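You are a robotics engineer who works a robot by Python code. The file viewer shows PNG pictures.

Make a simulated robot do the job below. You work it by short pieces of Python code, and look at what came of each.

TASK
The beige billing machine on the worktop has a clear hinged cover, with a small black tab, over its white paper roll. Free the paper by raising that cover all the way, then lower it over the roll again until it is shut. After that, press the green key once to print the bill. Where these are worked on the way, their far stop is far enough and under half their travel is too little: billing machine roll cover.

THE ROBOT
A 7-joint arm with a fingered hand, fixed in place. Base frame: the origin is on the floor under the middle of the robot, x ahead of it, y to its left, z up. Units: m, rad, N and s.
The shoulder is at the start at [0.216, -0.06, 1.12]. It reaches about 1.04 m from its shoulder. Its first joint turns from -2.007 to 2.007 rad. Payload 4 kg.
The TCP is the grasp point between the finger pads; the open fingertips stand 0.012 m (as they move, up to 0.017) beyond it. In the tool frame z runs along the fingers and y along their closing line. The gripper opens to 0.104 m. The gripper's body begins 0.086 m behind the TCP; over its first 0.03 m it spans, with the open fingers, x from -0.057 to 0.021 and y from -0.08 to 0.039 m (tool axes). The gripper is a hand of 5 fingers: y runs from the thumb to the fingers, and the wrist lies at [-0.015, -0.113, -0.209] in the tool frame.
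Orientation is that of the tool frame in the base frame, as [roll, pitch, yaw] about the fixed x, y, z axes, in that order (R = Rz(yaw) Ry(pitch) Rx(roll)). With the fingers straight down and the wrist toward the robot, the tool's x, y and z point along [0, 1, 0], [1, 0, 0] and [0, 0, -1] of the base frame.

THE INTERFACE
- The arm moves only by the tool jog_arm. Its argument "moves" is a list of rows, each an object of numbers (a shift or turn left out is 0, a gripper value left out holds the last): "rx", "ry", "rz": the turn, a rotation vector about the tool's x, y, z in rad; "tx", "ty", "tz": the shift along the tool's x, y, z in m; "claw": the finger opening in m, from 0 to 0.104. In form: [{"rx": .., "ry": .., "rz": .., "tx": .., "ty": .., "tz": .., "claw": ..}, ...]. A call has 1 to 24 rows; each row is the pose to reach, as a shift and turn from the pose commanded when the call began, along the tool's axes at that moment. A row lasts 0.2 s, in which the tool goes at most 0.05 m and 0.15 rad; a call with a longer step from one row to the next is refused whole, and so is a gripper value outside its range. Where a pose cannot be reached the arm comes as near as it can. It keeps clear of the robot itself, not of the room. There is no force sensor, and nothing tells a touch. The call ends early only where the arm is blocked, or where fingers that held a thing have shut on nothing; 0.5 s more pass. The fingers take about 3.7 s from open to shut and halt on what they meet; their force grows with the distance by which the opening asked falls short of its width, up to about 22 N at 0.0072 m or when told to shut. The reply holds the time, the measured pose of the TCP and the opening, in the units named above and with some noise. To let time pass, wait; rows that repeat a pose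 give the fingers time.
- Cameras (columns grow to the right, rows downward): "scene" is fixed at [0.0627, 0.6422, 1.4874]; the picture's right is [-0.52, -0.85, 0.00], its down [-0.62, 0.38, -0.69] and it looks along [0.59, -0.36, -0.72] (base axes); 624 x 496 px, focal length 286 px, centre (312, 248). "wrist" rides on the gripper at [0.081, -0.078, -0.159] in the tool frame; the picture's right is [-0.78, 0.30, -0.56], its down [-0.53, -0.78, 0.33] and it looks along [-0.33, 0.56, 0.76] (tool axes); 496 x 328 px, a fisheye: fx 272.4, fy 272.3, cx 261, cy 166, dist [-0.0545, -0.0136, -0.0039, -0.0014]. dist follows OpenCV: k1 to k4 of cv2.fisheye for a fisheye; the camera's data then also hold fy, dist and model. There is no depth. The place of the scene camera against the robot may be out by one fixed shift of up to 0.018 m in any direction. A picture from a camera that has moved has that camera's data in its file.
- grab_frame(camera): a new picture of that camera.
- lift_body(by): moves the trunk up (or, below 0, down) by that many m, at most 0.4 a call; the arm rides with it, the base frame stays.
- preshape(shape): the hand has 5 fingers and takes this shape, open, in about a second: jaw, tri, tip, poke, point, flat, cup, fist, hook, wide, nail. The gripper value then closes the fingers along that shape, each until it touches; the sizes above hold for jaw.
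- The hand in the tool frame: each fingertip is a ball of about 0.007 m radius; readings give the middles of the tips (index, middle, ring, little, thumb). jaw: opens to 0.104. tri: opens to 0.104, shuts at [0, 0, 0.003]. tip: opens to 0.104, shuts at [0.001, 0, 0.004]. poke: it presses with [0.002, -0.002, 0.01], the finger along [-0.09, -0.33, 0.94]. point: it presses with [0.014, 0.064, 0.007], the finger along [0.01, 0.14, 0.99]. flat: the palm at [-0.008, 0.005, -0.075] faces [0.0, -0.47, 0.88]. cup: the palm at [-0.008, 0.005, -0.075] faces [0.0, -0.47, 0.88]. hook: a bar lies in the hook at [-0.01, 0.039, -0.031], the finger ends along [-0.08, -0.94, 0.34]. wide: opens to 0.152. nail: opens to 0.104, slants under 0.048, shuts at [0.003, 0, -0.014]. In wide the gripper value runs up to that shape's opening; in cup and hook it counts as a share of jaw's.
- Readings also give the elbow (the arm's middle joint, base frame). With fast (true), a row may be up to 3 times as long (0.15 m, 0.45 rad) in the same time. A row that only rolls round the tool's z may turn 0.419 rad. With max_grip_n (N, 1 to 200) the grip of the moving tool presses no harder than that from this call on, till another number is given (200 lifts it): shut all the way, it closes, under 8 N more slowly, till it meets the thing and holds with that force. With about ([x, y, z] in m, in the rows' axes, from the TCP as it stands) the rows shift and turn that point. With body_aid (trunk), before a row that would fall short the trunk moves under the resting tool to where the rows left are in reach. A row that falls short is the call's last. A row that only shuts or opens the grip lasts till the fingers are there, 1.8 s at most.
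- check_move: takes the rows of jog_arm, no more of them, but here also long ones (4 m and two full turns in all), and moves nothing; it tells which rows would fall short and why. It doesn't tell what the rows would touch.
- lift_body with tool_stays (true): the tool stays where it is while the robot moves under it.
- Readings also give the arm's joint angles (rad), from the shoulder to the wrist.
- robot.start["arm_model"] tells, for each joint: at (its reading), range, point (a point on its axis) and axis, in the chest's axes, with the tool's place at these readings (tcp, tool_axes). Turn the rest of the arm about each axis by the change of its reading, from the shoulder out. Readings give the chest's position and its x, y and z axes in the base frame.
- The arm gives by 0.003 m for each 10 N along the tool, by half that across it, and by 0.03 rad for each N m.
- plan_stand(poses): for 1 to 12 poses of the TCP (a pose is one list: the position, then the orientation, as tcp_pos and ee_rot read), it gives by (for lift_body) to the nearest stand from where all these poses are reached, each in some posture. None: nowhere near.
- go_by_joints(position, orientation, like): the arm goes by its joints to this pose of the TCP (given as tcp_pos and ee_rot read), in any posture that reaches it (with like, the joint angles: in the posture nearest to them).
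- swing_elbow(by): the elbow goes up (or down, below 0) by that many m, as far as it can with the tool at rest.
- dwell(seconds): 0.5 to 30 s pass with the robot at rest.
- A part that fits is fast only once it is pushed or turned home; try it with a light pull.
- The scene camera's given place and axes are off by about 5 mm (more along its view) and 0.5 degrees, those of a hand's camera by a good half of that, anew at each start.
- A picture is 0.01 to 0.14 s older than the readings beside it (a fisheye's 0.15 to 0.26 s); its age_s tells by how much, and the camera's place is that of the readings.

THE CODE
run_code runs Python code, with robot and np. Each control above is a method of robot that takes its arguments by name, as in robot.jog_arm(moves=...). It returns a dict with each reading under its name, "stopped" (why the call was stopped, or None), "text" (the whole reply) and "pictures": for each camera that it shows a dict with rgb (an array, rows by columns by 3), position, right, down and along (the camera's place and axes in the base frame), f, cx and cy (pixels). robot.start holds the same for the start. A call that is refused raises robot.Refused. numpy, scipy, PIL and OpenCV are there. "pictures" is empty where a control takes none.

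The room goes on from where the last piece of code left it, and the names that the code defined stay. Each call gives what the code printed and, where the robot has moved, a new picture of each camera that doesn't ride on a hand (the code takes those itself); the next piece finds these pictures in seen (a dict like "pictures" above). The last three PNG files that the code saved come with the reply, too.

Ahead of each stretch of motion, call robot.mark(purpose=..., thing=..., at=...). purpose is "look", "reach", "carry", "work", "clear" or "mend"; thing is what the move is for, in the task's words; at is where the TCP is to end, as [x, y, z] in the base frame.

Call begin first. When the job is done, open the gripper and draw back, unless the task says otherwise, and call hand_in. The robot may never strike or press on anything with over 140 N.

Request:
begin()

```text
The code runs in /workdir/runs/start0.
time_s: 0.0
tcp_pos: [0.1884, 0.4198, 1.2375]
ee_rot: [-3.141, 0.0, 1.57]
width: 0.1038
shape: jaw
fingertips: [[0.0063, 0.0578, 0.0027], [-0.011, 0.0591, 0.0031], [-0.0279, 0.0597, -0.0001], [-0.0429, 0.0569, -0.0193], [-0.0007, -0.0588, 0.0014]]
joint angles: [-1.415, 0.206, 0.532, 1.714, -0.696, 1.545, 2.079]
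elbow: [0.2144, 0.0627, 1.5276]
trunk travel left (down, up): [-0.655, 0.255]
chest position: [0.217, -0.0003, 1.1201]
chest axes: [[1.0, -0.0002, -0.0004], [0.0002, 1.0, -0.0005], [0.0004, 0.0005, 1.0]]
at 0 s; pictures: scene
```

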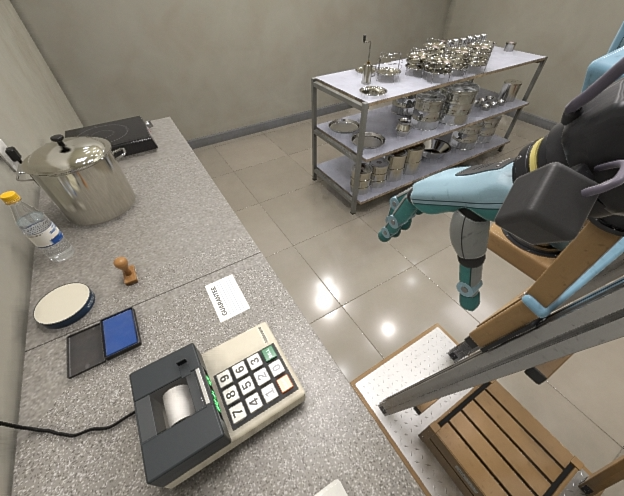

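```python
import numpy as np, cv2
from PIL import Image
s=robot.start
for k,v in s.items():
    if k not in('pictures','text'): print(k,v)
p=s['pictures']['scene']
print({k:v for k,v in p.items() if k!='rgb'})
w=robot.grab_frame(camera='wrist')
print(w['text'])
pw=w['pictures']['wrist']
print({k:v for k,v in pw.items() if k!='rgb'})
Image.fromarray(pw['rgb']).resize((992,656),Image.LANCZOS).save('w0.png')
ims=[robot.grab_frame(camera='scene')['pictures']['scene']['rgb'].astype(float) for i in range(8)]
sc0=np.mean(ims,0).astype(np.uint8)
Image.fromarray(sc0).crop((110,300,330,496)).resize((1320,1176),Image.BICUBIC).save('s0.png')
```

```text
stopped None
time_s 0.0
tcp_pos [0.1884, 0.4198, 1.2375]
ee_rot [-3.141, 0.0, 1.57]
width 0.1038
shape jaw
fingertips [[0.0063, 0.0578, 0.0027], [-0.011, 0.0591, 0.0031], [-0.0279, 0.0597, -0.0001], [-0.0429, 0.0569, -0.0193], [-0.0007, -0.0588, 0.0014]]
joint angles [-1.415, 0.206, 0.532, 1.714, -0.696, 1.545, 2.079]
elbow [0.2144, 0.0627, 1.5276]
trunk travel left (down, up) [-0.655, 0.255]
chest position [0.217, -0.0003, 1.1201]
chest axes [[1.0, -0.0002, -0.0004], [0.0002, 1.0, -0.0005], [0.0004, 0.0005, 1.0]]
arm_model {'at': [-1.41581, 0.20595, 0.53215, 1.71339, -0.69639, 1.54427, 2.07869], 'range': [[-1.95477, 1.95477], [-0.31416, 2.70526], [-2.56563, 2.56563], [0.03491, 2.56563], [-2.86234, 2.86234], [-2.00713, 2.00713], [-3.00197, 3.00197]], 'point': [[-0.0004, -0.0605, -0.0996], [-0.0005, -0.0605, 0.0004], [0.0035, -0.0349, 0.125], [-0.0021, 0.0615, 0.4085], [-0.0477, 0.1798, 0.4086], [-0.1428, 0.4032, 0.3285], [-0.1006, 0.4032, 0.2726]], 'axis': [[0.0004, 0.0005, -1.0], [-0.988, 0.1544, -0.0004], [0.0311, 0.2016, 0.979], [-0.9281, -0.3578, 0.1032], [-0.3717, 0.8739, -0.3132], [-0.698, -0.4855, -0.5264], [0.602, 0.0002, -0.7985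]], 'slides': [False, False, False, False, False, False, False], 'tcp': [-0.0292, 0.4183, 0.1193], 'tool_axes': [[0.0006, 1.0, 0.0007], [1.0, -0.0006, 0.0003], [0.0003, 0.0007, -1.0]]}
{'position': array([0.0627, 0.6422, 1.4874]), 'right': array([-0.5242, -0.8516,  0.    ]), 'down': array([-0.6151,  0.3786, -0.6916]), 'along': array([ 0.589 , -0.3625, -0.7223]), 'f': 286.3, 'cx': 312.0, 'cy': 248.0, 'age_s': 0.097}
taken
{'position': array([0.1099, 0.5008, 1.3972]), 'right': array([ 0.2951, -0.7764,  0.5569]), 'down': array([-0.7775, -0.5339, -0.3324]), 'along': array([ 0.5554, -0.3349, -0.7612]), 'f': 272.4, 'cx': 261.0, 'cy': 166.0, 'fy': 272.3, 'dist': array([-0.0545, -0.0136, -0.0039, -0.0014]), 'model': 'fisheye', 'age_s': 0.209}
at 0 s; pictures: w0.png, s0.png
```

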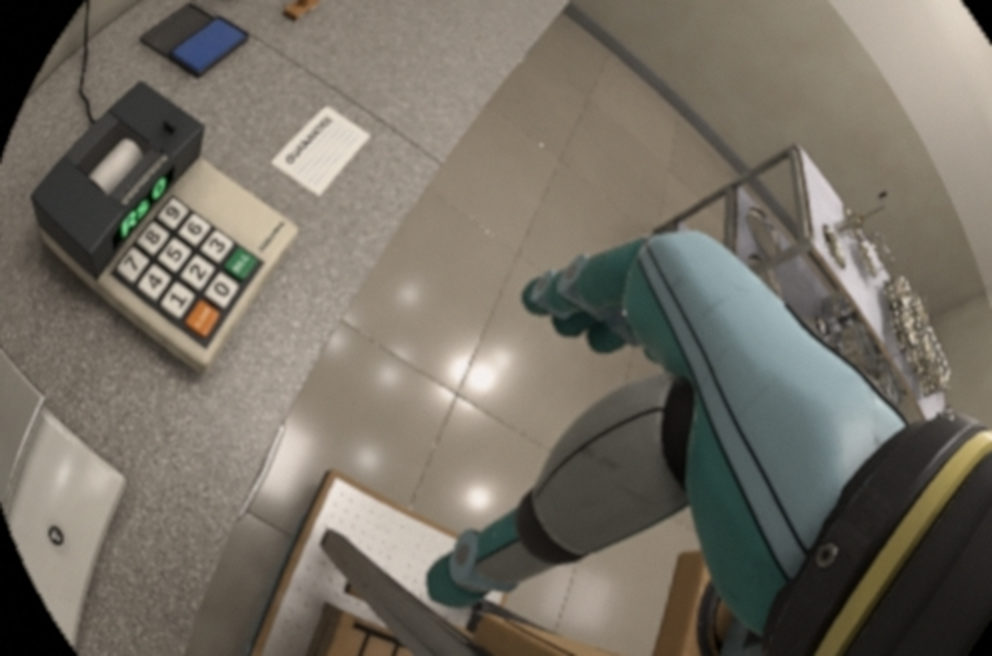

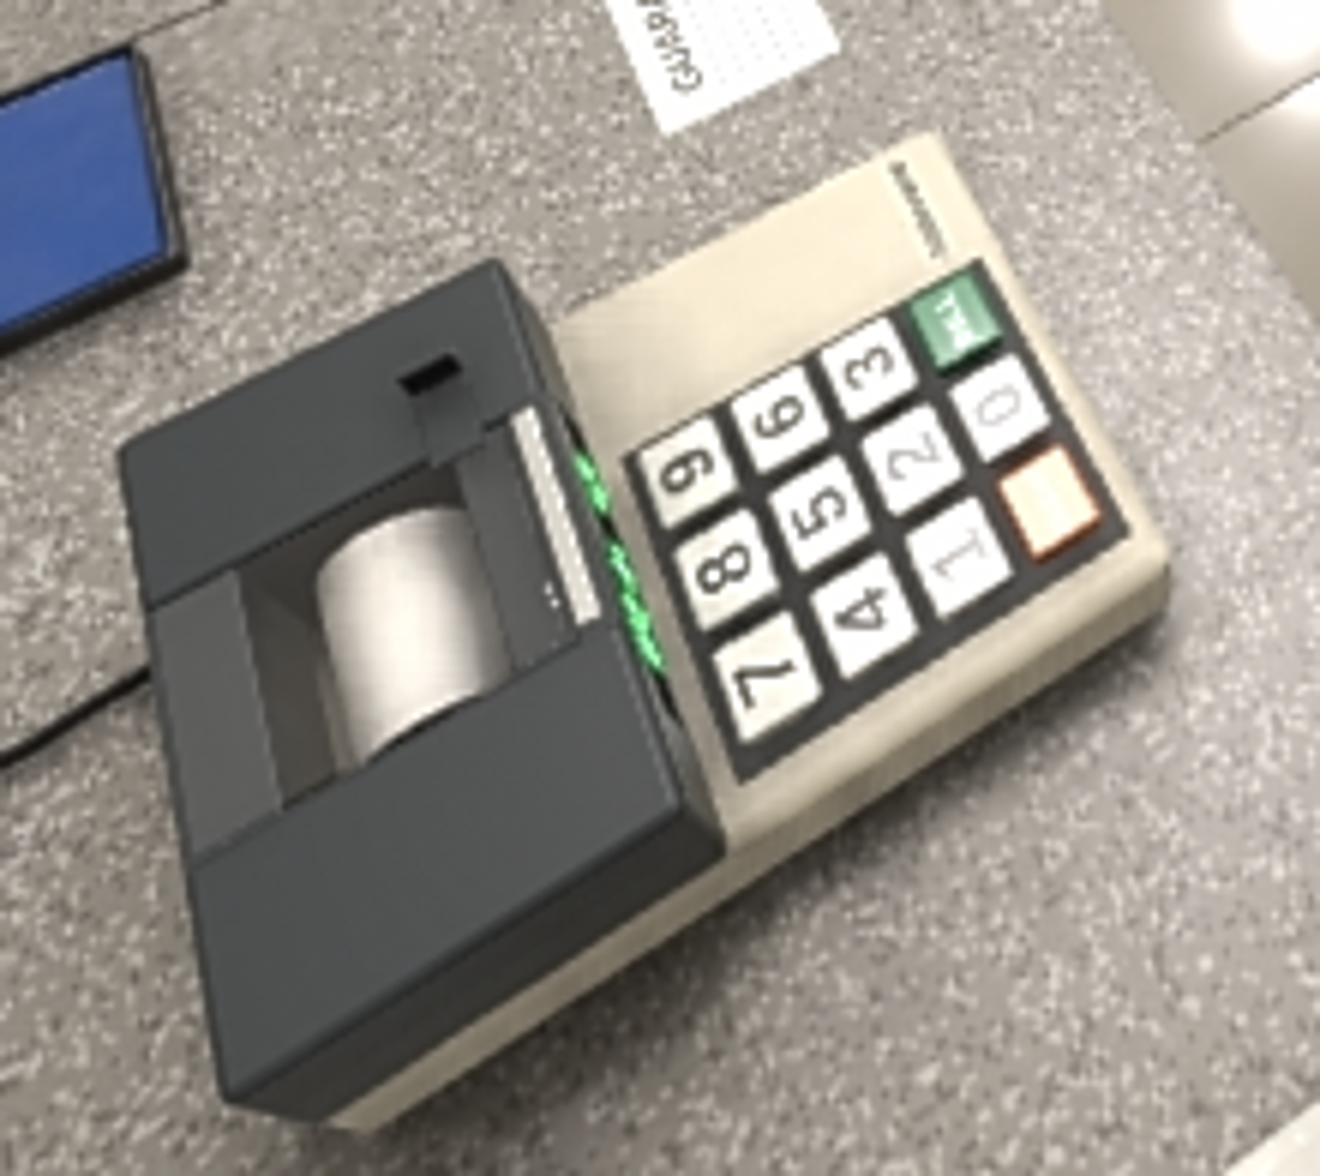

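```python
def grab(cam,n=8):
    ps=[robot.grab_frame(camera=cam)['pictures'][cam] for i in range(n)]
    p=dict(ps[-1]); p['rgbf']=np.mean([q['rgb'].astype(float) for q in ps],0); p['rgb']=p['rgbf'].round().astype(np.uint8)
    for k in('position','right','down','along'): p[k]=np.mean([q[k] for q in ps],0)
    return p
def crop(p,box,sc,name,gamma=1.0,lo=0,hi=255):
    a=p['rgbf'] if 'rgbf' in p else p['rgb'].astype(float)
    a=a[box[1]:box[3],box[0]:box[2]]
    a=cv2.resize(a.astype(np.float32),None,fx=sc,fy=sc,interpolation=cv2.INTER_CUBIC)
    a=(np.clip((a-lo)/(hi-lo),0,1)**gamma*255).astype(np.uint8)
    Image.fromarray(a).save(name)
S0=grab('scene',24); W0=grab('wrist',24)
crop(S0,(125,335,235,465),10,'s0.png',0.8,20,140)
crop(W0,(10,30,160,195),7,'w0.png',0.7,10,220)
crop(W0,(35,35,115,115),14,'w1.png',0.8,10,120)
```

```text
at 0 s; pictures: s0.png, w0.png, w1.png
```

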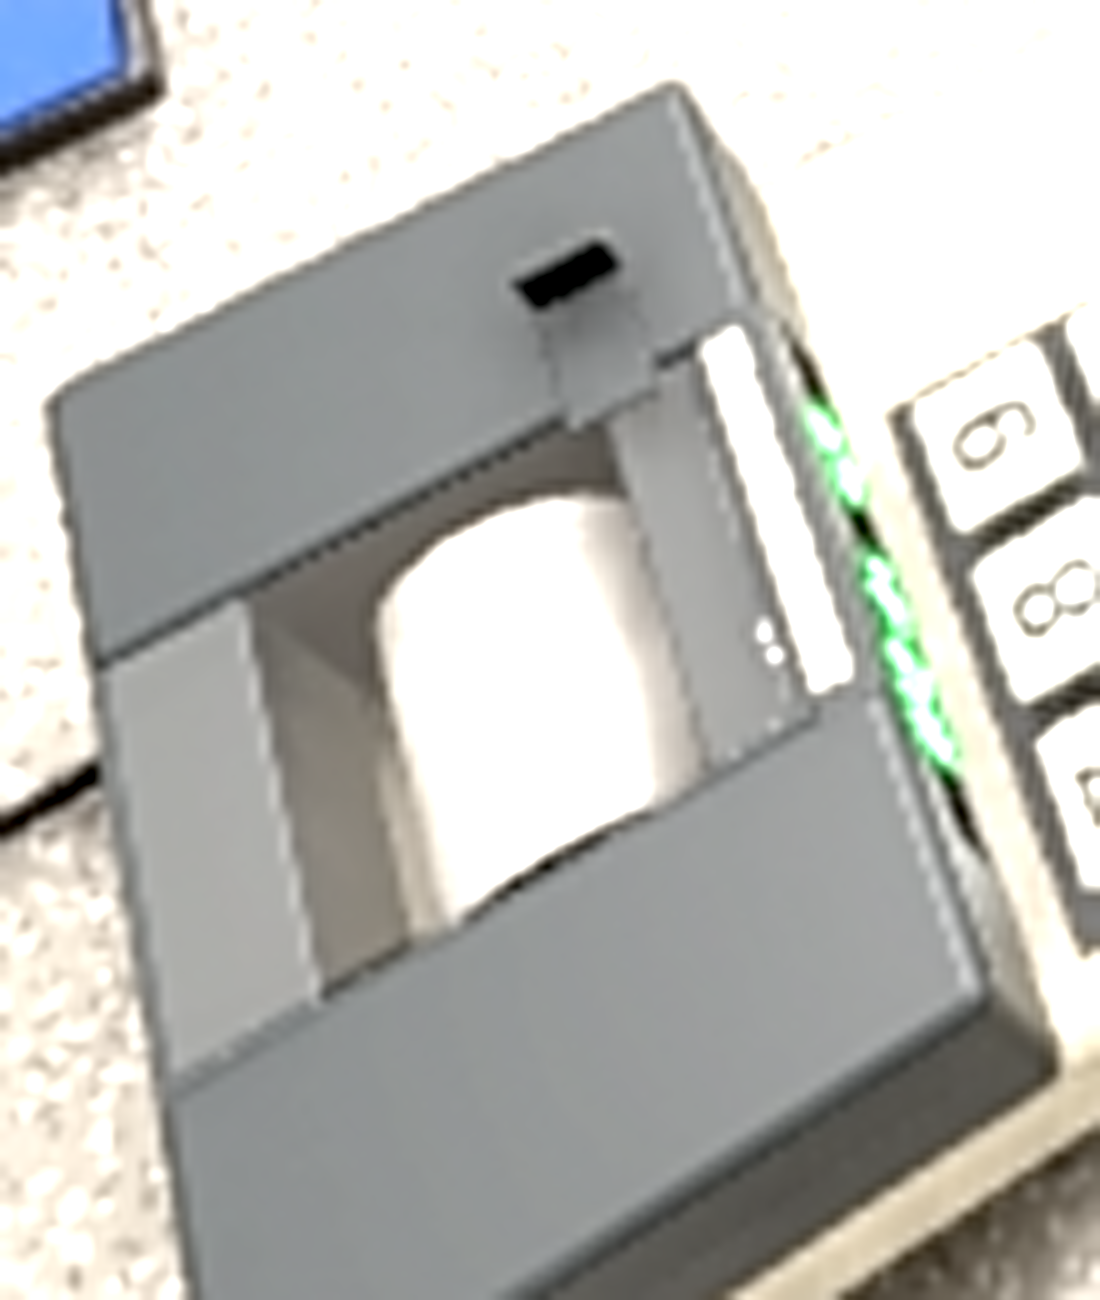

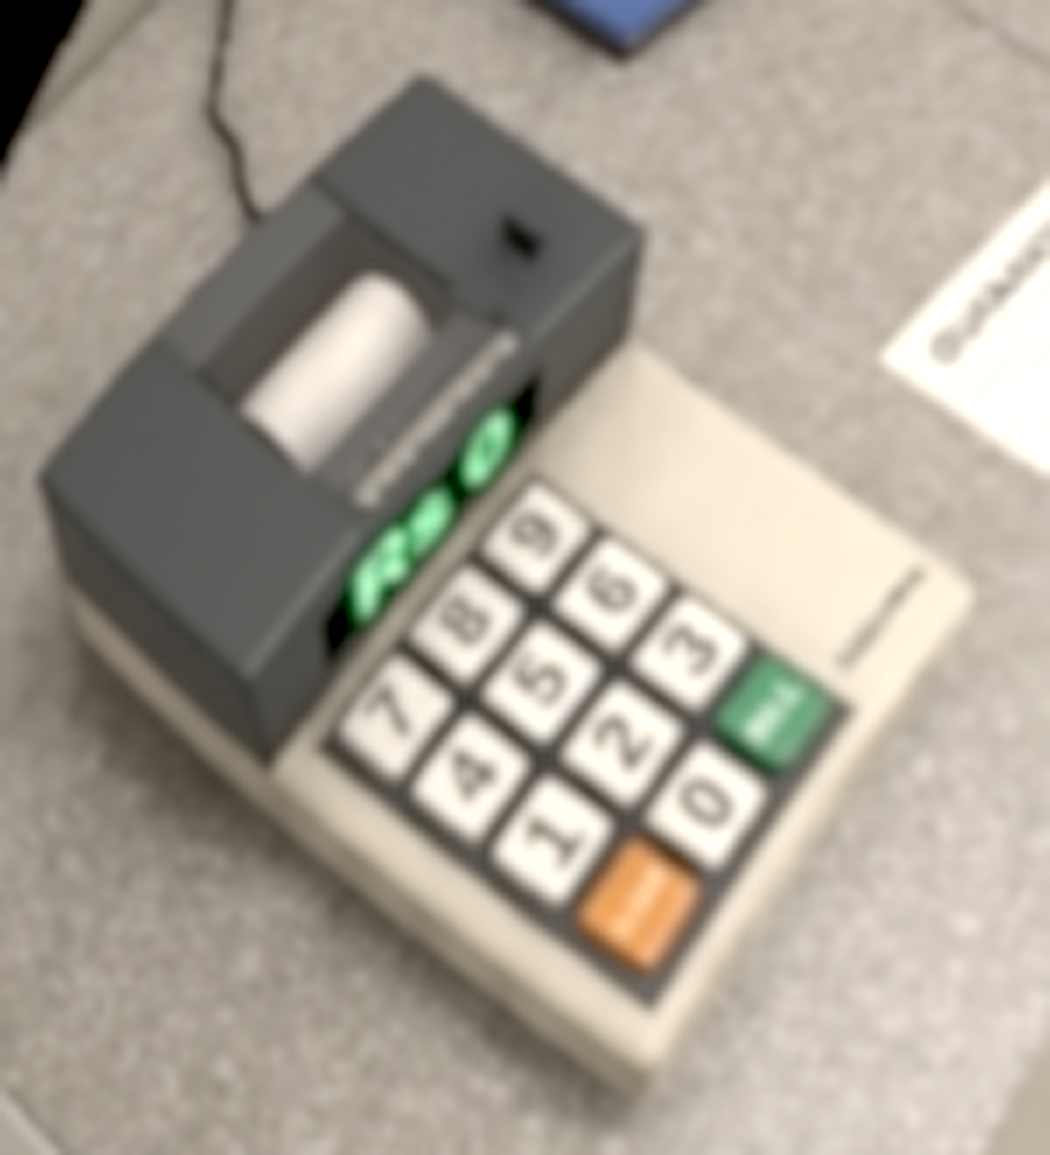

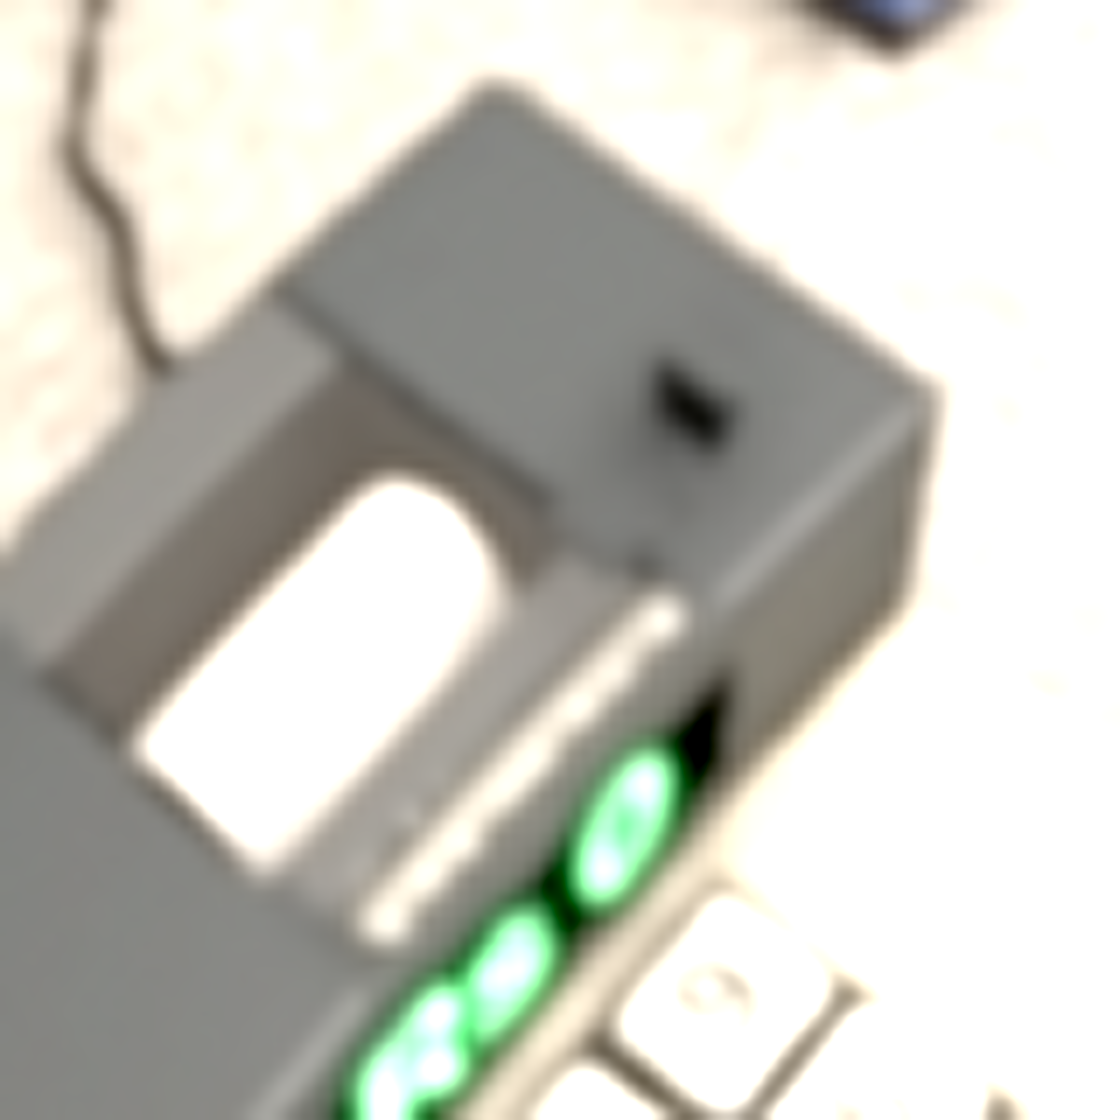

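```python
from scipy.spatial.transform import Rotation as Rot
np.set_printoptions(precision=4,suppress=True,linewidth=160)
def camR(p):
    R=np.stack([p['right'],p['down'],p['along']],1); u,_,vt=np.linalg.svd(R); return u@vt
def raycam(p,uv):
    if p.get('model')=='fisheye':
        K=np.array([[p['f'],0,p['cx']],[0,p['fy'],p['cy']],[0,0,1.]])
        xy=cv2.fisheye.undistortPoints(np.array(uv,float).reshape(1,1,2),K,np.array(p['dist'],float)).ravel()
    else: xy=(np.array(uv,float)-[p['cx'],p['cy']])/p['f']
    d=np.r_[xy,1]; return d/np.linalg.norm(d)
def ray(p,uv): return np.array(p['position']),camR(p)@raycam(p,uv)
def projcam(p,c):
    c=np.atleast_2d(c)
    if p.get('model')=='fisheye':
        r=np.hypot(c[:,0],c[:,1])+1e-12; th=np.arctan2(r,c[:,2]); k=p['dist']
        td=th*(1+k[0]*th**2+k[1]*th**4+k[2]*th**6+k[3]*th**8)
        return np.stack([p['f']*td*c[:,0]/r+p['cx'],p['fy']*td*c[:,1]/r+p['cy']],1)
    return c[:,:2]/c[:,2:]*p['f']+[p['cx'],p['cy']]
def proj(p,X): return projcam(p,(np.atleast_2d(X)-p['position'])@camR(p))
def tri(obs):
    A=np.zeros((3,3));b=np.zeros(3)
    for p,uv in obs:
        o,d=ray(p,uv);M=np.eye(3)-np.outer(d,d);A+=M;b+=M@o
    X=np.linalg.solve(A,b)
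    return X,[ (proj(p,X)[0]-uv).round(1) for p,uv in obs]
def onz(p,uv,z):
    o,d=ray(p,uv);return o+d*(z-o[2])/d[2]
def un(x0,y0,sc): return lambda X,Y: np.array([x0+(X+.5)/sc-.5,y0+(Y+.5)/sc-.5])
s10=un(125,335,10);s6=un(110,300,6);w7=un(10,30,7);w14=un(35,35,14)
P0={'FR':(s10(675,85),w14(935,395)),'RR':(s10(50,400),w14(495,80)),'FL':(s10(985,995),w7(250,680)),'RL':(s6(225,1100),w7(43,480)),
'green':(s6(955,322),w7(775,712)),'orange':(s6(1048,502),w7(640,905)),'k9':(s6(686,472),w7(535,535)),'k7':(s6(765,682),w7(393,715)),'tab':(s10(567,273),w14(690,405)),
'barR':(s10(720,335),w14(668,605)),'barL':(s10(832,688),w14(378,930)),'card':(s6(668,135),w7(880,357))}
for k,(a,b) in P0.items(): print(k,*tri([(S0,a),(W0,b)]))
```

```text
FR [0.3971 0.7063 0.9741] [array([-0.9, -3.8]), array([-2.5,  2.8])]
RR [0.4019 0.8183 0.9671] [array([-0.9, -4.7]), array([-2.6,  3. ])]
FL [0.2285 0.7088 0.9643] [array([-2.1, -5.3]), array([-2.3,  4.1])]
RL [0.2309 0.8244 0.9547] [array([-1.8, -6.1]), array([-2.1,  3.7])]
green [0.3214 0.5877 0.9351] [array([-1.5, -3.9]), array([-2.5,  3.5])]
orange [0.2568 0.5882 0.9302] [array([-2. , -4.2]), array([-2.3,  3.9])]
k9 [0.3242 0.6804 0.9304] [array([-1.4, -4.2]), array([-2.4,  3.4])]
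k7 [0.258  0.6818 0.9255] [array([-2., -5.]), array([-2.4,  4.1])]
tab [0.3678 0.7318 0.981 ] [array([-1.1, -4.2]), array([-2.6,  3.1])]
barR [0.3457 0.7128 0.974 ] [array([-1.1, -3.9]), array([-2.3,  3. ])]
barL [0.2834 0.7145 0.9684] [array([-1.8, -5.4]), array([-2.8,  4.2])]
card [0.465  0.6449 0.894 ] [array([-0.8, -3.4]), array([-2.5,  2.6])]
at 0 s; pictures: none, as the robot has not moved
```

```python
R0=np.array([[0,1,0],[1,0,0],[0,0,-1.]]).T
def Rtool(tilt=0,yaw=0,lean=0):
    # tilt: fingers toward +y ; yaw about z ; lean about base y
    return Rot.from_euler('z',yaw,degrees=True).as_matrix()@Rot.from_euler('x',tilt,degrees=True).as_matrix()@Rot.from_euler('y',lean,degrees=True).as_matrix()@R0
def eul(R): return Rot.from_matrix(R).as_euler('xyz')
cmdP=np.array(s['tcp_pos']);cmdR=Rot.from_euler('xyz',s['ee_rot']).as_matrix()
def row(P,R,claw=None):
    t=cmdR.T@(np.array(P)-cmdP); r=Rot.from_matrix(cmdR.T@R).as_rotvec()
    d=dict(tx=float(t[0]),ty=float(t[1]),tz=float(t[2]),rx=float(r[0]),ry=float(r[1]),rz=float(r[2]))
    if claw is not None: d['claw']=float(claw)
    return d
print(Rtool(30)[:,2])
for P,t in [((0.367,0.72,1.06),0),((0.367,0.73,0.98),0),((0.367,0.73,0.98),10),((0.367,0.82,1.05),20),((0.367,0.82,1.05),30),((0.367,0.85,1.05),30),((0.367,0.85,1.05),40)]:
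    r=robot.check_move(moves=[row((0.36,0.70,1.08),Rtool(5)),row(P,Rtool(t))])
    print(P,t,r['text'])
```

```text
[ 0.     0.5   -0.866]
(0.367, 0.72, 1.06) 0 every row is in reach
fingertips at the last pose, as now bent (base frame): [[0.424, 0.725, 1.058], [0.425, 0.708, 1.057], [0.425, 0.691, 1.061], [0.423, 0.676, 1.08], [0.307, 0.719, 1.059]]
(0.367, 0.73, 0.98) 0 every row is in reach
fingertips at the last pose, as now bent (base frame): [[0.424, 0.735, 0.978], [0.425, 0.718, 0.977], [0.425, 0.701, 0.981], [0.423, 0.686, 1.0], [0.307, 0.729, 0.979]]
(0.367, 0.73, 0.98) 10 every row is in reach
fingertips at the last pose, as now bent (base frame): [[0.424, 0.736, 0.979], [0.425, 0.719, 0.975], [0.425, 0.702, 0.976], [0.423, 0.684, 0.992], [0.307, 0.729, 0.979]]
(0.367, 0.82, 1.05) 20 every row is in reach
fingertips at the last pose, as now bent (base frame): [[0.424, 0.826, 1.05], [0.425, 0.81, 1.043], [0.425, 0.793, 1.041], [0.423, 0.772, 1.054], [0.307, 0.82, 1.049]]
(0.367, 0.82, 1.05) 30 every row is in reach
fingertips at the last pose, as now bent (base frame): [[0.424, 0.826, 1.051], [0.425, 0.812, 1.042], [0.425, 0.795, 1.037], [0.423, 0.772, 1.046], [0.307, 0.82, 1.049]]
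(0.367, 0.85, 1.05) 30 every row is in reach
fingertips at the last pose, as now bent (base frame): [[0.424, 0.856, 1.051], [0.425, 0.842, 1.042], [0.425, 0.825, 1.037], [0.423, 0.802, 1.046], [0.307, 0.85, 1.049]]
(0.367, 0.85, 1.05) 40 every row is in reach
fingertips at the last pose, as now bent (base frame): [[0.424, 0.856, 1.053], [0.425, 0.843, 1.041], [0.425, 0.828, 1.033], [0.423, 0.804, 1.038], [0.307, 0.85, 1.049]]
at 0 s; pictures: scene
```

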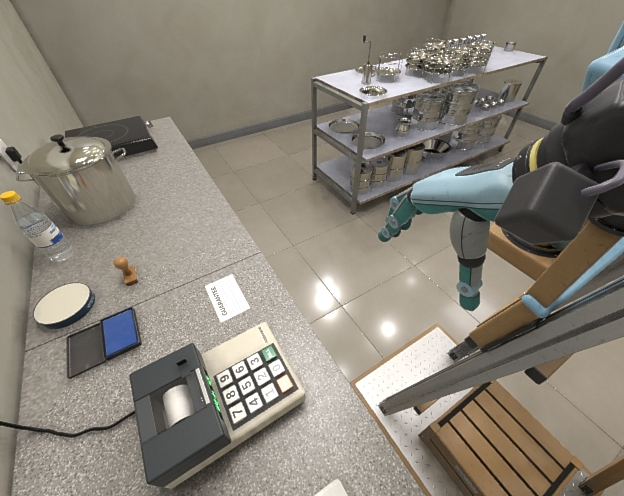

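```python
for P in [(0.367,0.76,1.04),(0.367,0.82,1.05),(0.367,0.85,1.05)]:
  for yaw in (0,15):
    for t in (0,10,15,20,25,30):
        r=robot.check_move(moves=[row((0.36,0.70,1.08),Rtool(5)),row(P,Rtool(t,yaw))])
        if 'every row' in r['text']: print(P,yaw,t,'ok');break
        elif t==0 and yaw==0: print(r['text'])
```

```text
would fall short: row 2 (row 2: the arm is stretched; short by 0.011 m and 0.017 rad; no clear posture reaches the last pose from here; it does with the tool turned by [0.367, 0.367, 0.0] rad about the base axes; with body_aid the robot looks for a place from which the rows are in reach)
fingertips at the last pose, as now bent (base frame): [[0.424, 0.765, 1.038], [0.425, 0.748, 1.037], [0.425, 0.731, 1.041], [0.423, 0.716, 1.06], [0.307, 0.759, 1.039]]
(0.367, 0.76, 1.04) 0 10 ok
(0.367, 0.76, 1.04) 15 0 ok
would fall short: row 2 (row 2: the arm is stretched; short by 0.068 m and 0.052 rad; no clear posture reaches the last pose from here; with body_aid the robot looks for a place from which the rows are in reach)
fingertips at the last pose, as now bent (base frame): [[0.424, 0.825, 1.048], [0.425, 0.808, 1.047], [0.425, 0.791, 1.051], [0.423, 0.776, 1.07], [0.307, 0.819, 1.049]]
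(0.367, 0.82, 1.05) 0 20 ok
(0.367, 0.82, 1.05) 15 15 ok
would fall short: row 2 (row 2: the arm is stretched; short by 0.097 m and 0.052 rad; no clear posture reaches the last pose from here; with body_aid the robot looks for a place from which the rows are in reach)
fingertips at the last pose, as now bent (base frame): [[0.424, 0.855, 1.048], [0.425, 0.838, 1.047], [0.425, 0.821, 1.051], [0.423, 0.806, 1.07], [0.307, 0.849, 1.049]]
(0.367, 0.85, 1.05) 0 30 ok
(0.367, 0.85, 1.05) 15 25 ok
at 0 s; pictures: scene
```

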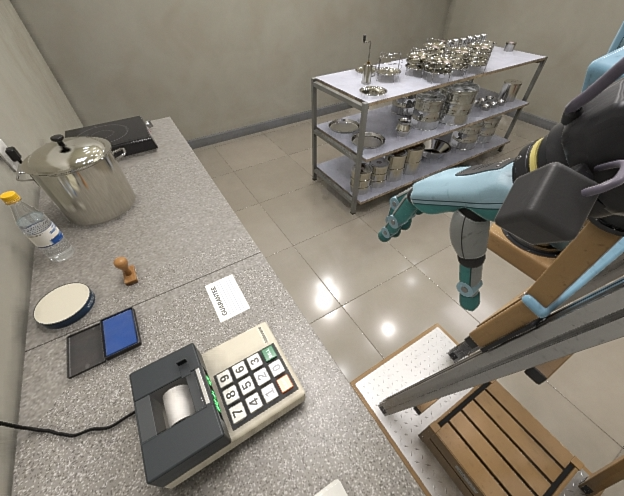

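```python
from scipy.spatial.transform import Slerp
last=None
def jog(poses,**kw):
    global cmdP,cmdR,last
    rows=[row(*p) for p in poses]
    r=robot.jog_arm(moves=rows,**kw); last=r
    if r['stopped'] is None:
        cmdP=np.array(poses[-1][0],float);cmdR=poses[-1][1]
    else:
        cmdP=np.array(r['tcp_pos']);cmdR=Rot.from_euler('xyz',r['ee_rot']).as_matrix()
    print(r['text']); return r
def line(P,R,n,claw=None,P0=None,Rs=None,ease=True):
    P0=cmdP if P0 is None else np.array(P0);Rs=cmdR if Rs is None else Rs
    sl=Slerp([0,1],Rot.from_matrix([Rs,R]));out=[]
    for i in range(1,n+1):
        u=i/n
        if ease: u=0.5*u+0.5*(3*u*u-2*u**3)
        out.append((P0+(np.array(P)-P0)*u,sl(min(u,1)).as_matrix(),claw))
    return out
robot.mark(purpose='reach',thing='black tab of the billing machine roll cover',at=[0.367,0.73,0.98])
r=robot.preshape(shape='tip');print(r['text'])
r=jog(line((0.31,0.61,1.09),Rtool(8),9,0.04))
S1=grab('scene',12);W1=grab('wrist',16);r1=r
crop(W1,(0,0,496,328),3,'w1.png',0.8)
```

```text
time_s: 0.9
tcp_pos: [0.1882, 0.4196, 1.238]
ee_rot: [-3.141, 0.0, 1.569]
width: 0.1031
shape: tip
fingertips: [[0.0006, 0.0576, 0.0032], [-0.0084, -0.003, -0.0432], [-0.0243, -0.0081, -0.0494], [-0.0363, -0.0089, -0.0558], [-0.0007, -0.0588, 0.0014]]
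joint angles: [-1.415, 0.206, 0.532, 1.712, -0.696, 1.545, 2.077]
elbow: [0.2144, 0.0627, 1.5276]
trunk travel left (down, up): [-0.655, 0.255]
chest position: [0.217, -0.0003, 1.1201]
chest axes: [[1.0, 0.0, -0.0004], [0.0, 1.0, -0.0005], [0.0004, 0.0005, 1.0]]
time_s: 4.0
tcp_pos: [0.3081, 0.6102, 1.0904]
ee_rot: [3.139, -0.139, 1.569]
width: 0.04
shape: tip
fingertips: [[0.0, 0.028, 0.004], [-0.0092, -0.0039, -0.0475], [-0.025, -0.0069, -0.0553], [-0.0359, -0.0077, -0.0621], [0.0002, -0.0279, 0.0032]]
joint angles: [-1.363, 0.642, 0.379, 1.459, -0.967, 1.218, 2.138]
elbow: [0.2603, 0.2212, 1.4375]
joints allow a turn about the tool's z of: [1.571, -4.538]
trunk travel left (down, up): [-0.655, 0.255]
chest position: [0.2171, 0.0002, 1.1201]
chest axes: [[1.0, 0.0, -0.0005], [0.0, 1.0, -0.0008], [0.0005, 0.0008, 1.0]]
at 4 s; pictures: scene, w1.png
```

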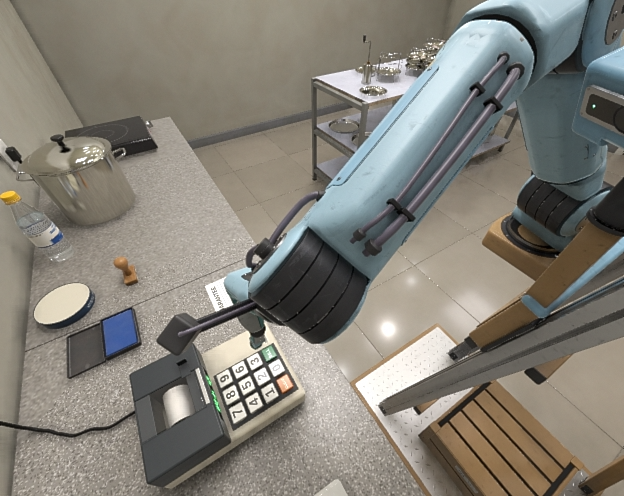

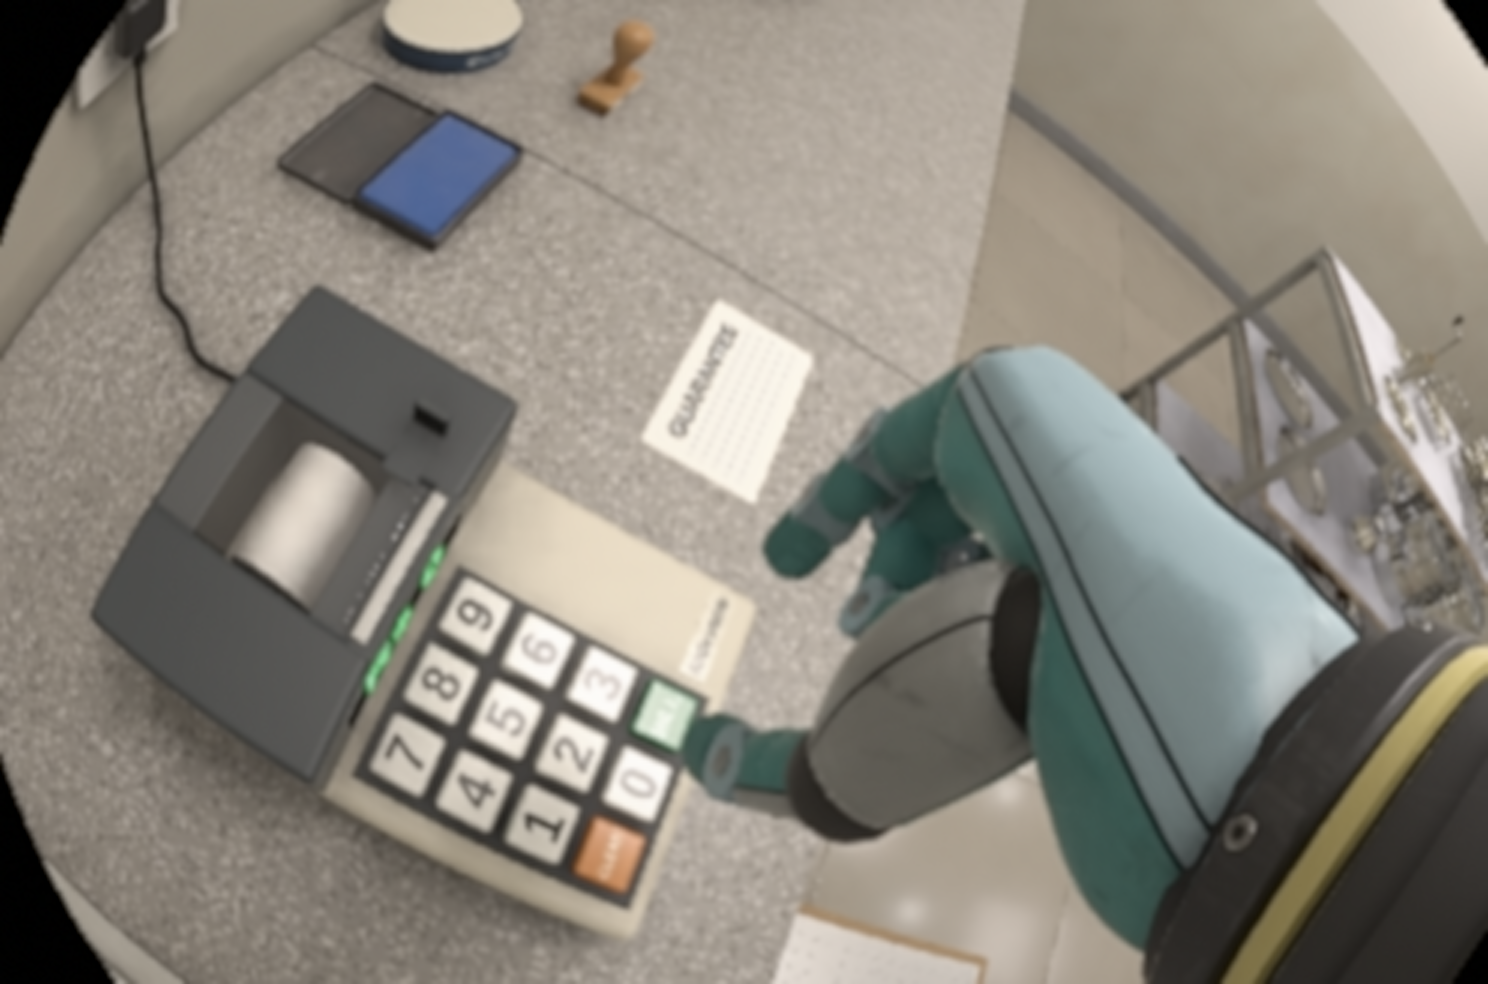

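```python
a3=un(0,0,3)
P1={'FR':a3(514,405),'RR':a3(318,288),'FL':a3(308,775),'RL':a3(95,615),'green':a3(667,713),'orange':a3(609,854),'k9':a3(476,615),'k7':a3(407,757),'tab':a3(430,420),'barR':a3(440,495),'barL':a3(358,638),'card':a3(641,437)}
for k,(a,b) in P0.items(): print(k,*tri([(W1,P1[k]),(W0,b)]))
crop(W1,(100,110,180,190),14,'w1.png',0.8,10,130)
crop(W1,(100,170,260,320),8,'w2.png',1,0,255)
crop(W1,(20,85,180,270),7,'w3.png',0.8,10,160)
```

```text
FR [0.4084 0.7097 0.9685] [array([ 0.6, -0.6]), array([-0.4,  0.4])]
RR [0.4059 0.815  0.974 ] [array([ 0.5, -0.4]), array([-0.3,  0.2])]
FL [0.2362 0.7104 0.9649] [array([ 0.7, -0.3]), array([-0.4,  0.1])]
RL [0.2357 0.818  0.9669] [array([0.5, 0. ]), array([-0.3, -0. ])]
green [0.3348 0.5898 0.9248] [array([ 0.2, -0.2]), array([-0.1,  0.1])]
orange [0.2665 0.5903 0.924 ] [array([ 0.6, -0.5]), array([-0.4,  0.3])]
k9 [0.3336 0.6824 0.9277] [array([ 0.4, -0.3]), array([-0.3,  0.2])]
k7 [0.2652 0.6819 0.9293] [array([ 0.7, -0.4]), array([-0.5,  0.2])]
tab [0.3765 0.7336 0.9797] [array([ 0.5, -0.5]), array([-0.3,  0.3])]
barR [0.3549 0.7154 0.9709] [array([ 0.3, -0.3]), array([-0.2,  0.2])]
barL [0.2903 0.7147 0.9719] [array([ 1.2, -0.6]), array([-0.7,  0.3])]
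card [0.4908 0.6513 0.8708] [array([ 0.2, -0.3]), array([-0.2,  0.2])]
at 4 s; pictures: w1.png, w2.png, w3.png
```

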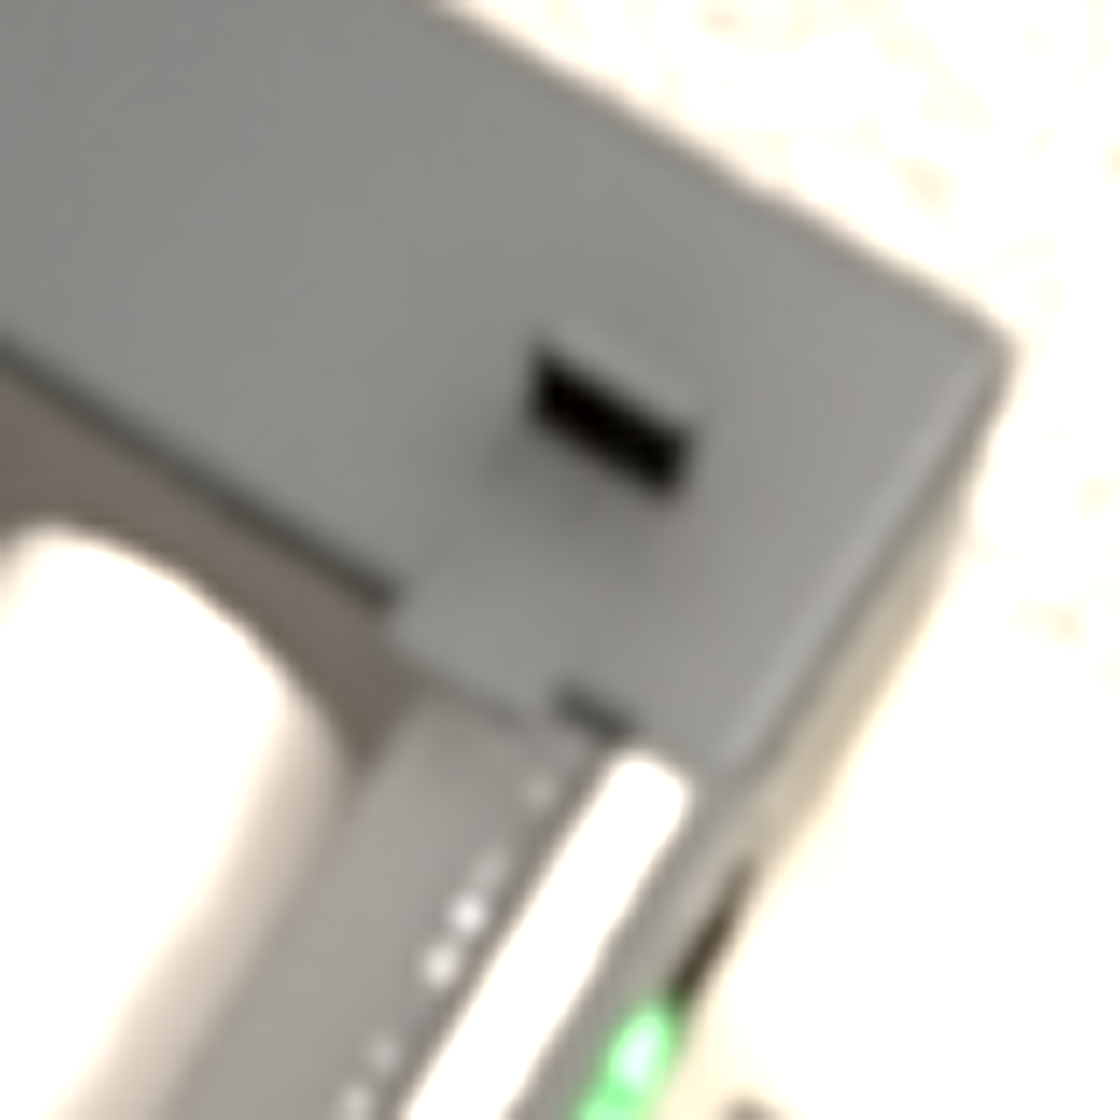

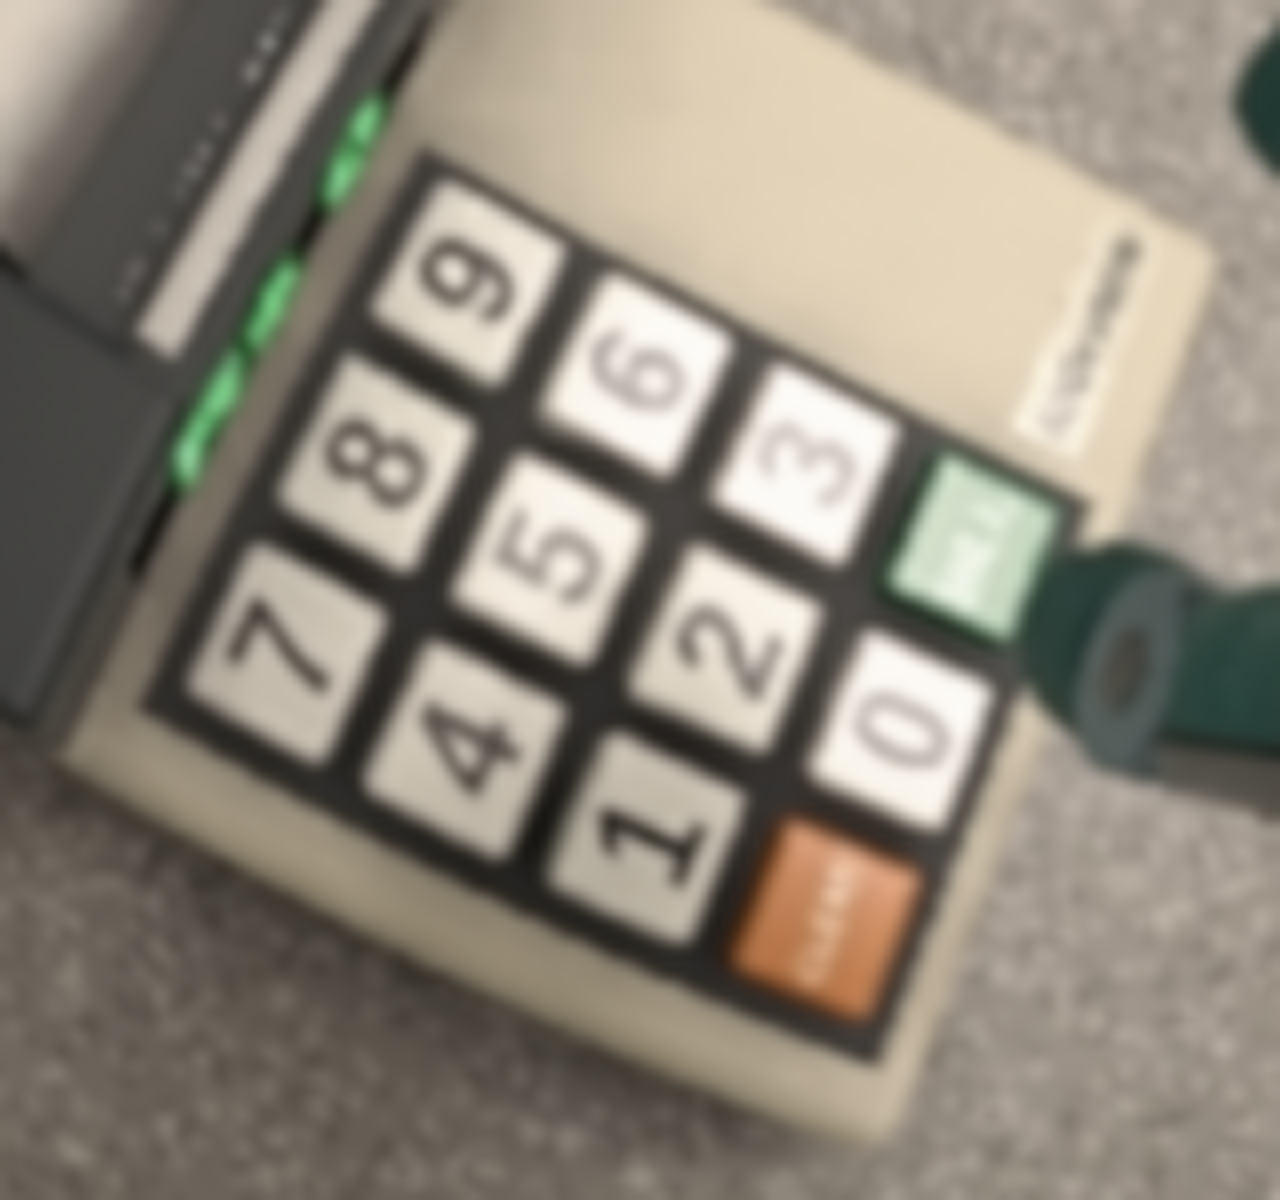

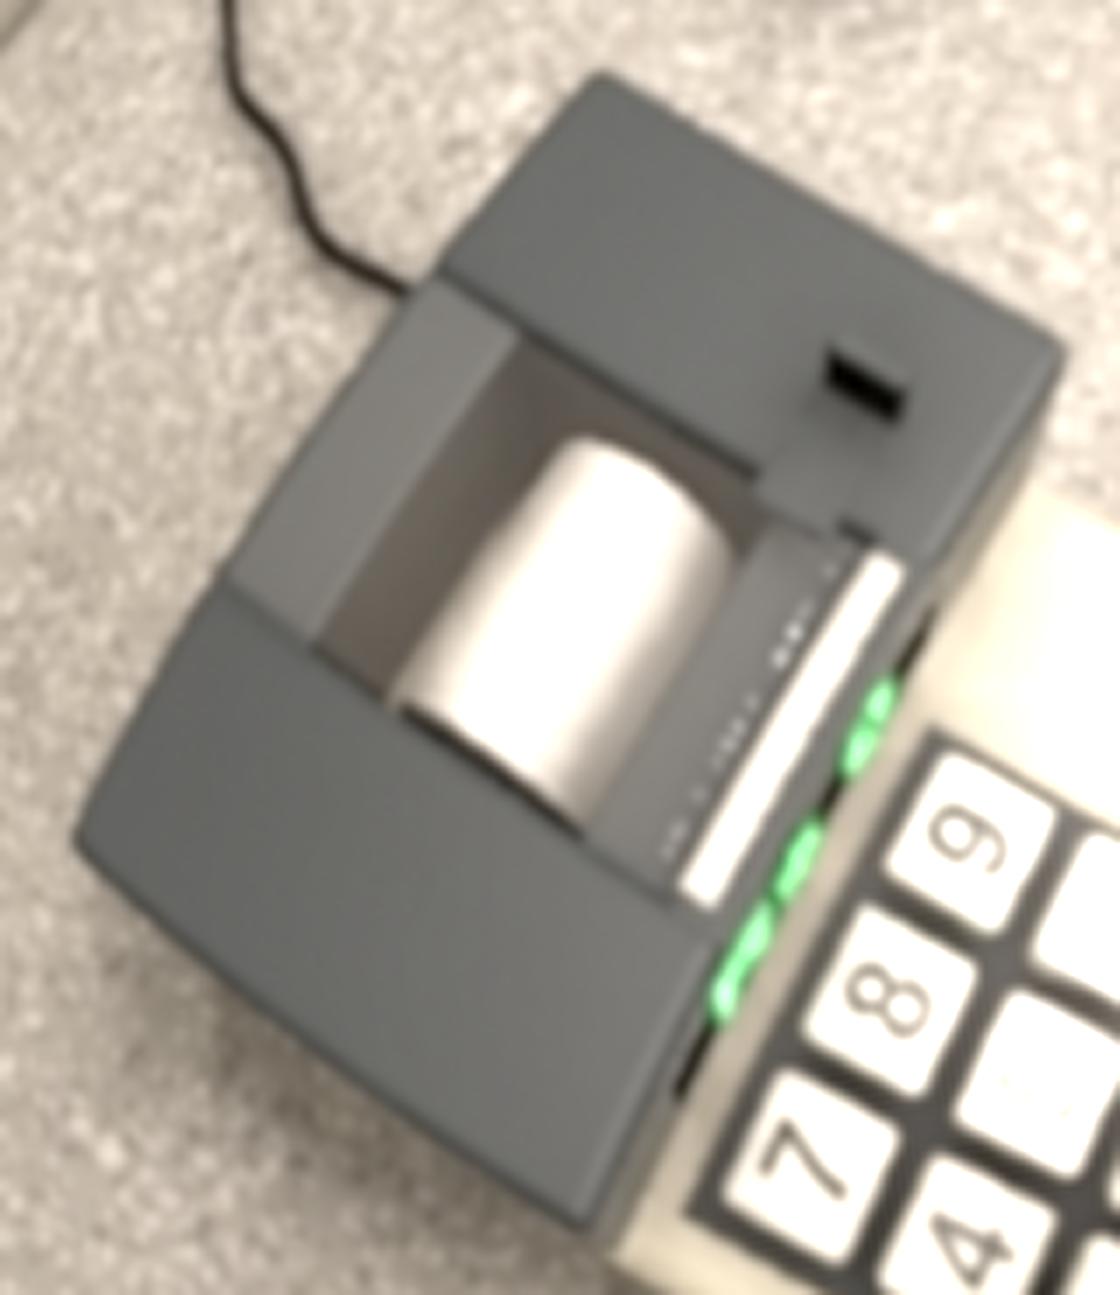

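```python
robot.mark(purpose='reach',thing='black tab of the billing machine roll cover',at=[0.379,0.732,0.985])
Rg=Rtool(22)
r2=jog(line(np.array((0.379,0.732,0.985))-0.035*Rg[:,2],Rg,7,0.03))
S2=grab('scene',12);W2=grab('wrist',20)
crop(W2,(0,0,496,328),3,'w1.png',0.8)
crop(W2,(190,150,310,270),10,'w2.png',0.8,5,130)
crop(S2,(125,300,245,440),8,'s2.png',0.8,10,160)
```

```text
time_s: 5.9
tcp_pos: [0.3786, 0.7166, 1.0193]
ee_rot: [-3.14, -0.385, 1.567]
width: 0.0277
shape: tip
fingertips: [[0.0001, 0.0225, 0.0049], [-0.0092, -0.0039, -0.0475], [-0.025, -0.0069, -0.0553], [-0.0378, -0.0083, -0.0617], [0.0002, -0.0236, 0.003]]
joint angles: [-1.332, 0.864, 0.298, 1.279, -1.147, 0.948, 2.306]
elbow: [0.2873, 0.2806, 1.366]
joints allow a turn about the tool's z of: [1.047, -3.491]
trunk travel left (down, up): [-0.655, 0.255]
chest position: [0.2162, 0.0012, 1.1187]
chest axes: [[1.0, 0.0, -0.0006], [0.0, 1.0, -0.001], [0.0006, 0.001, 1.0]]
at 6 s; pictures: scene, w1.png, w2.png, s2.png
```

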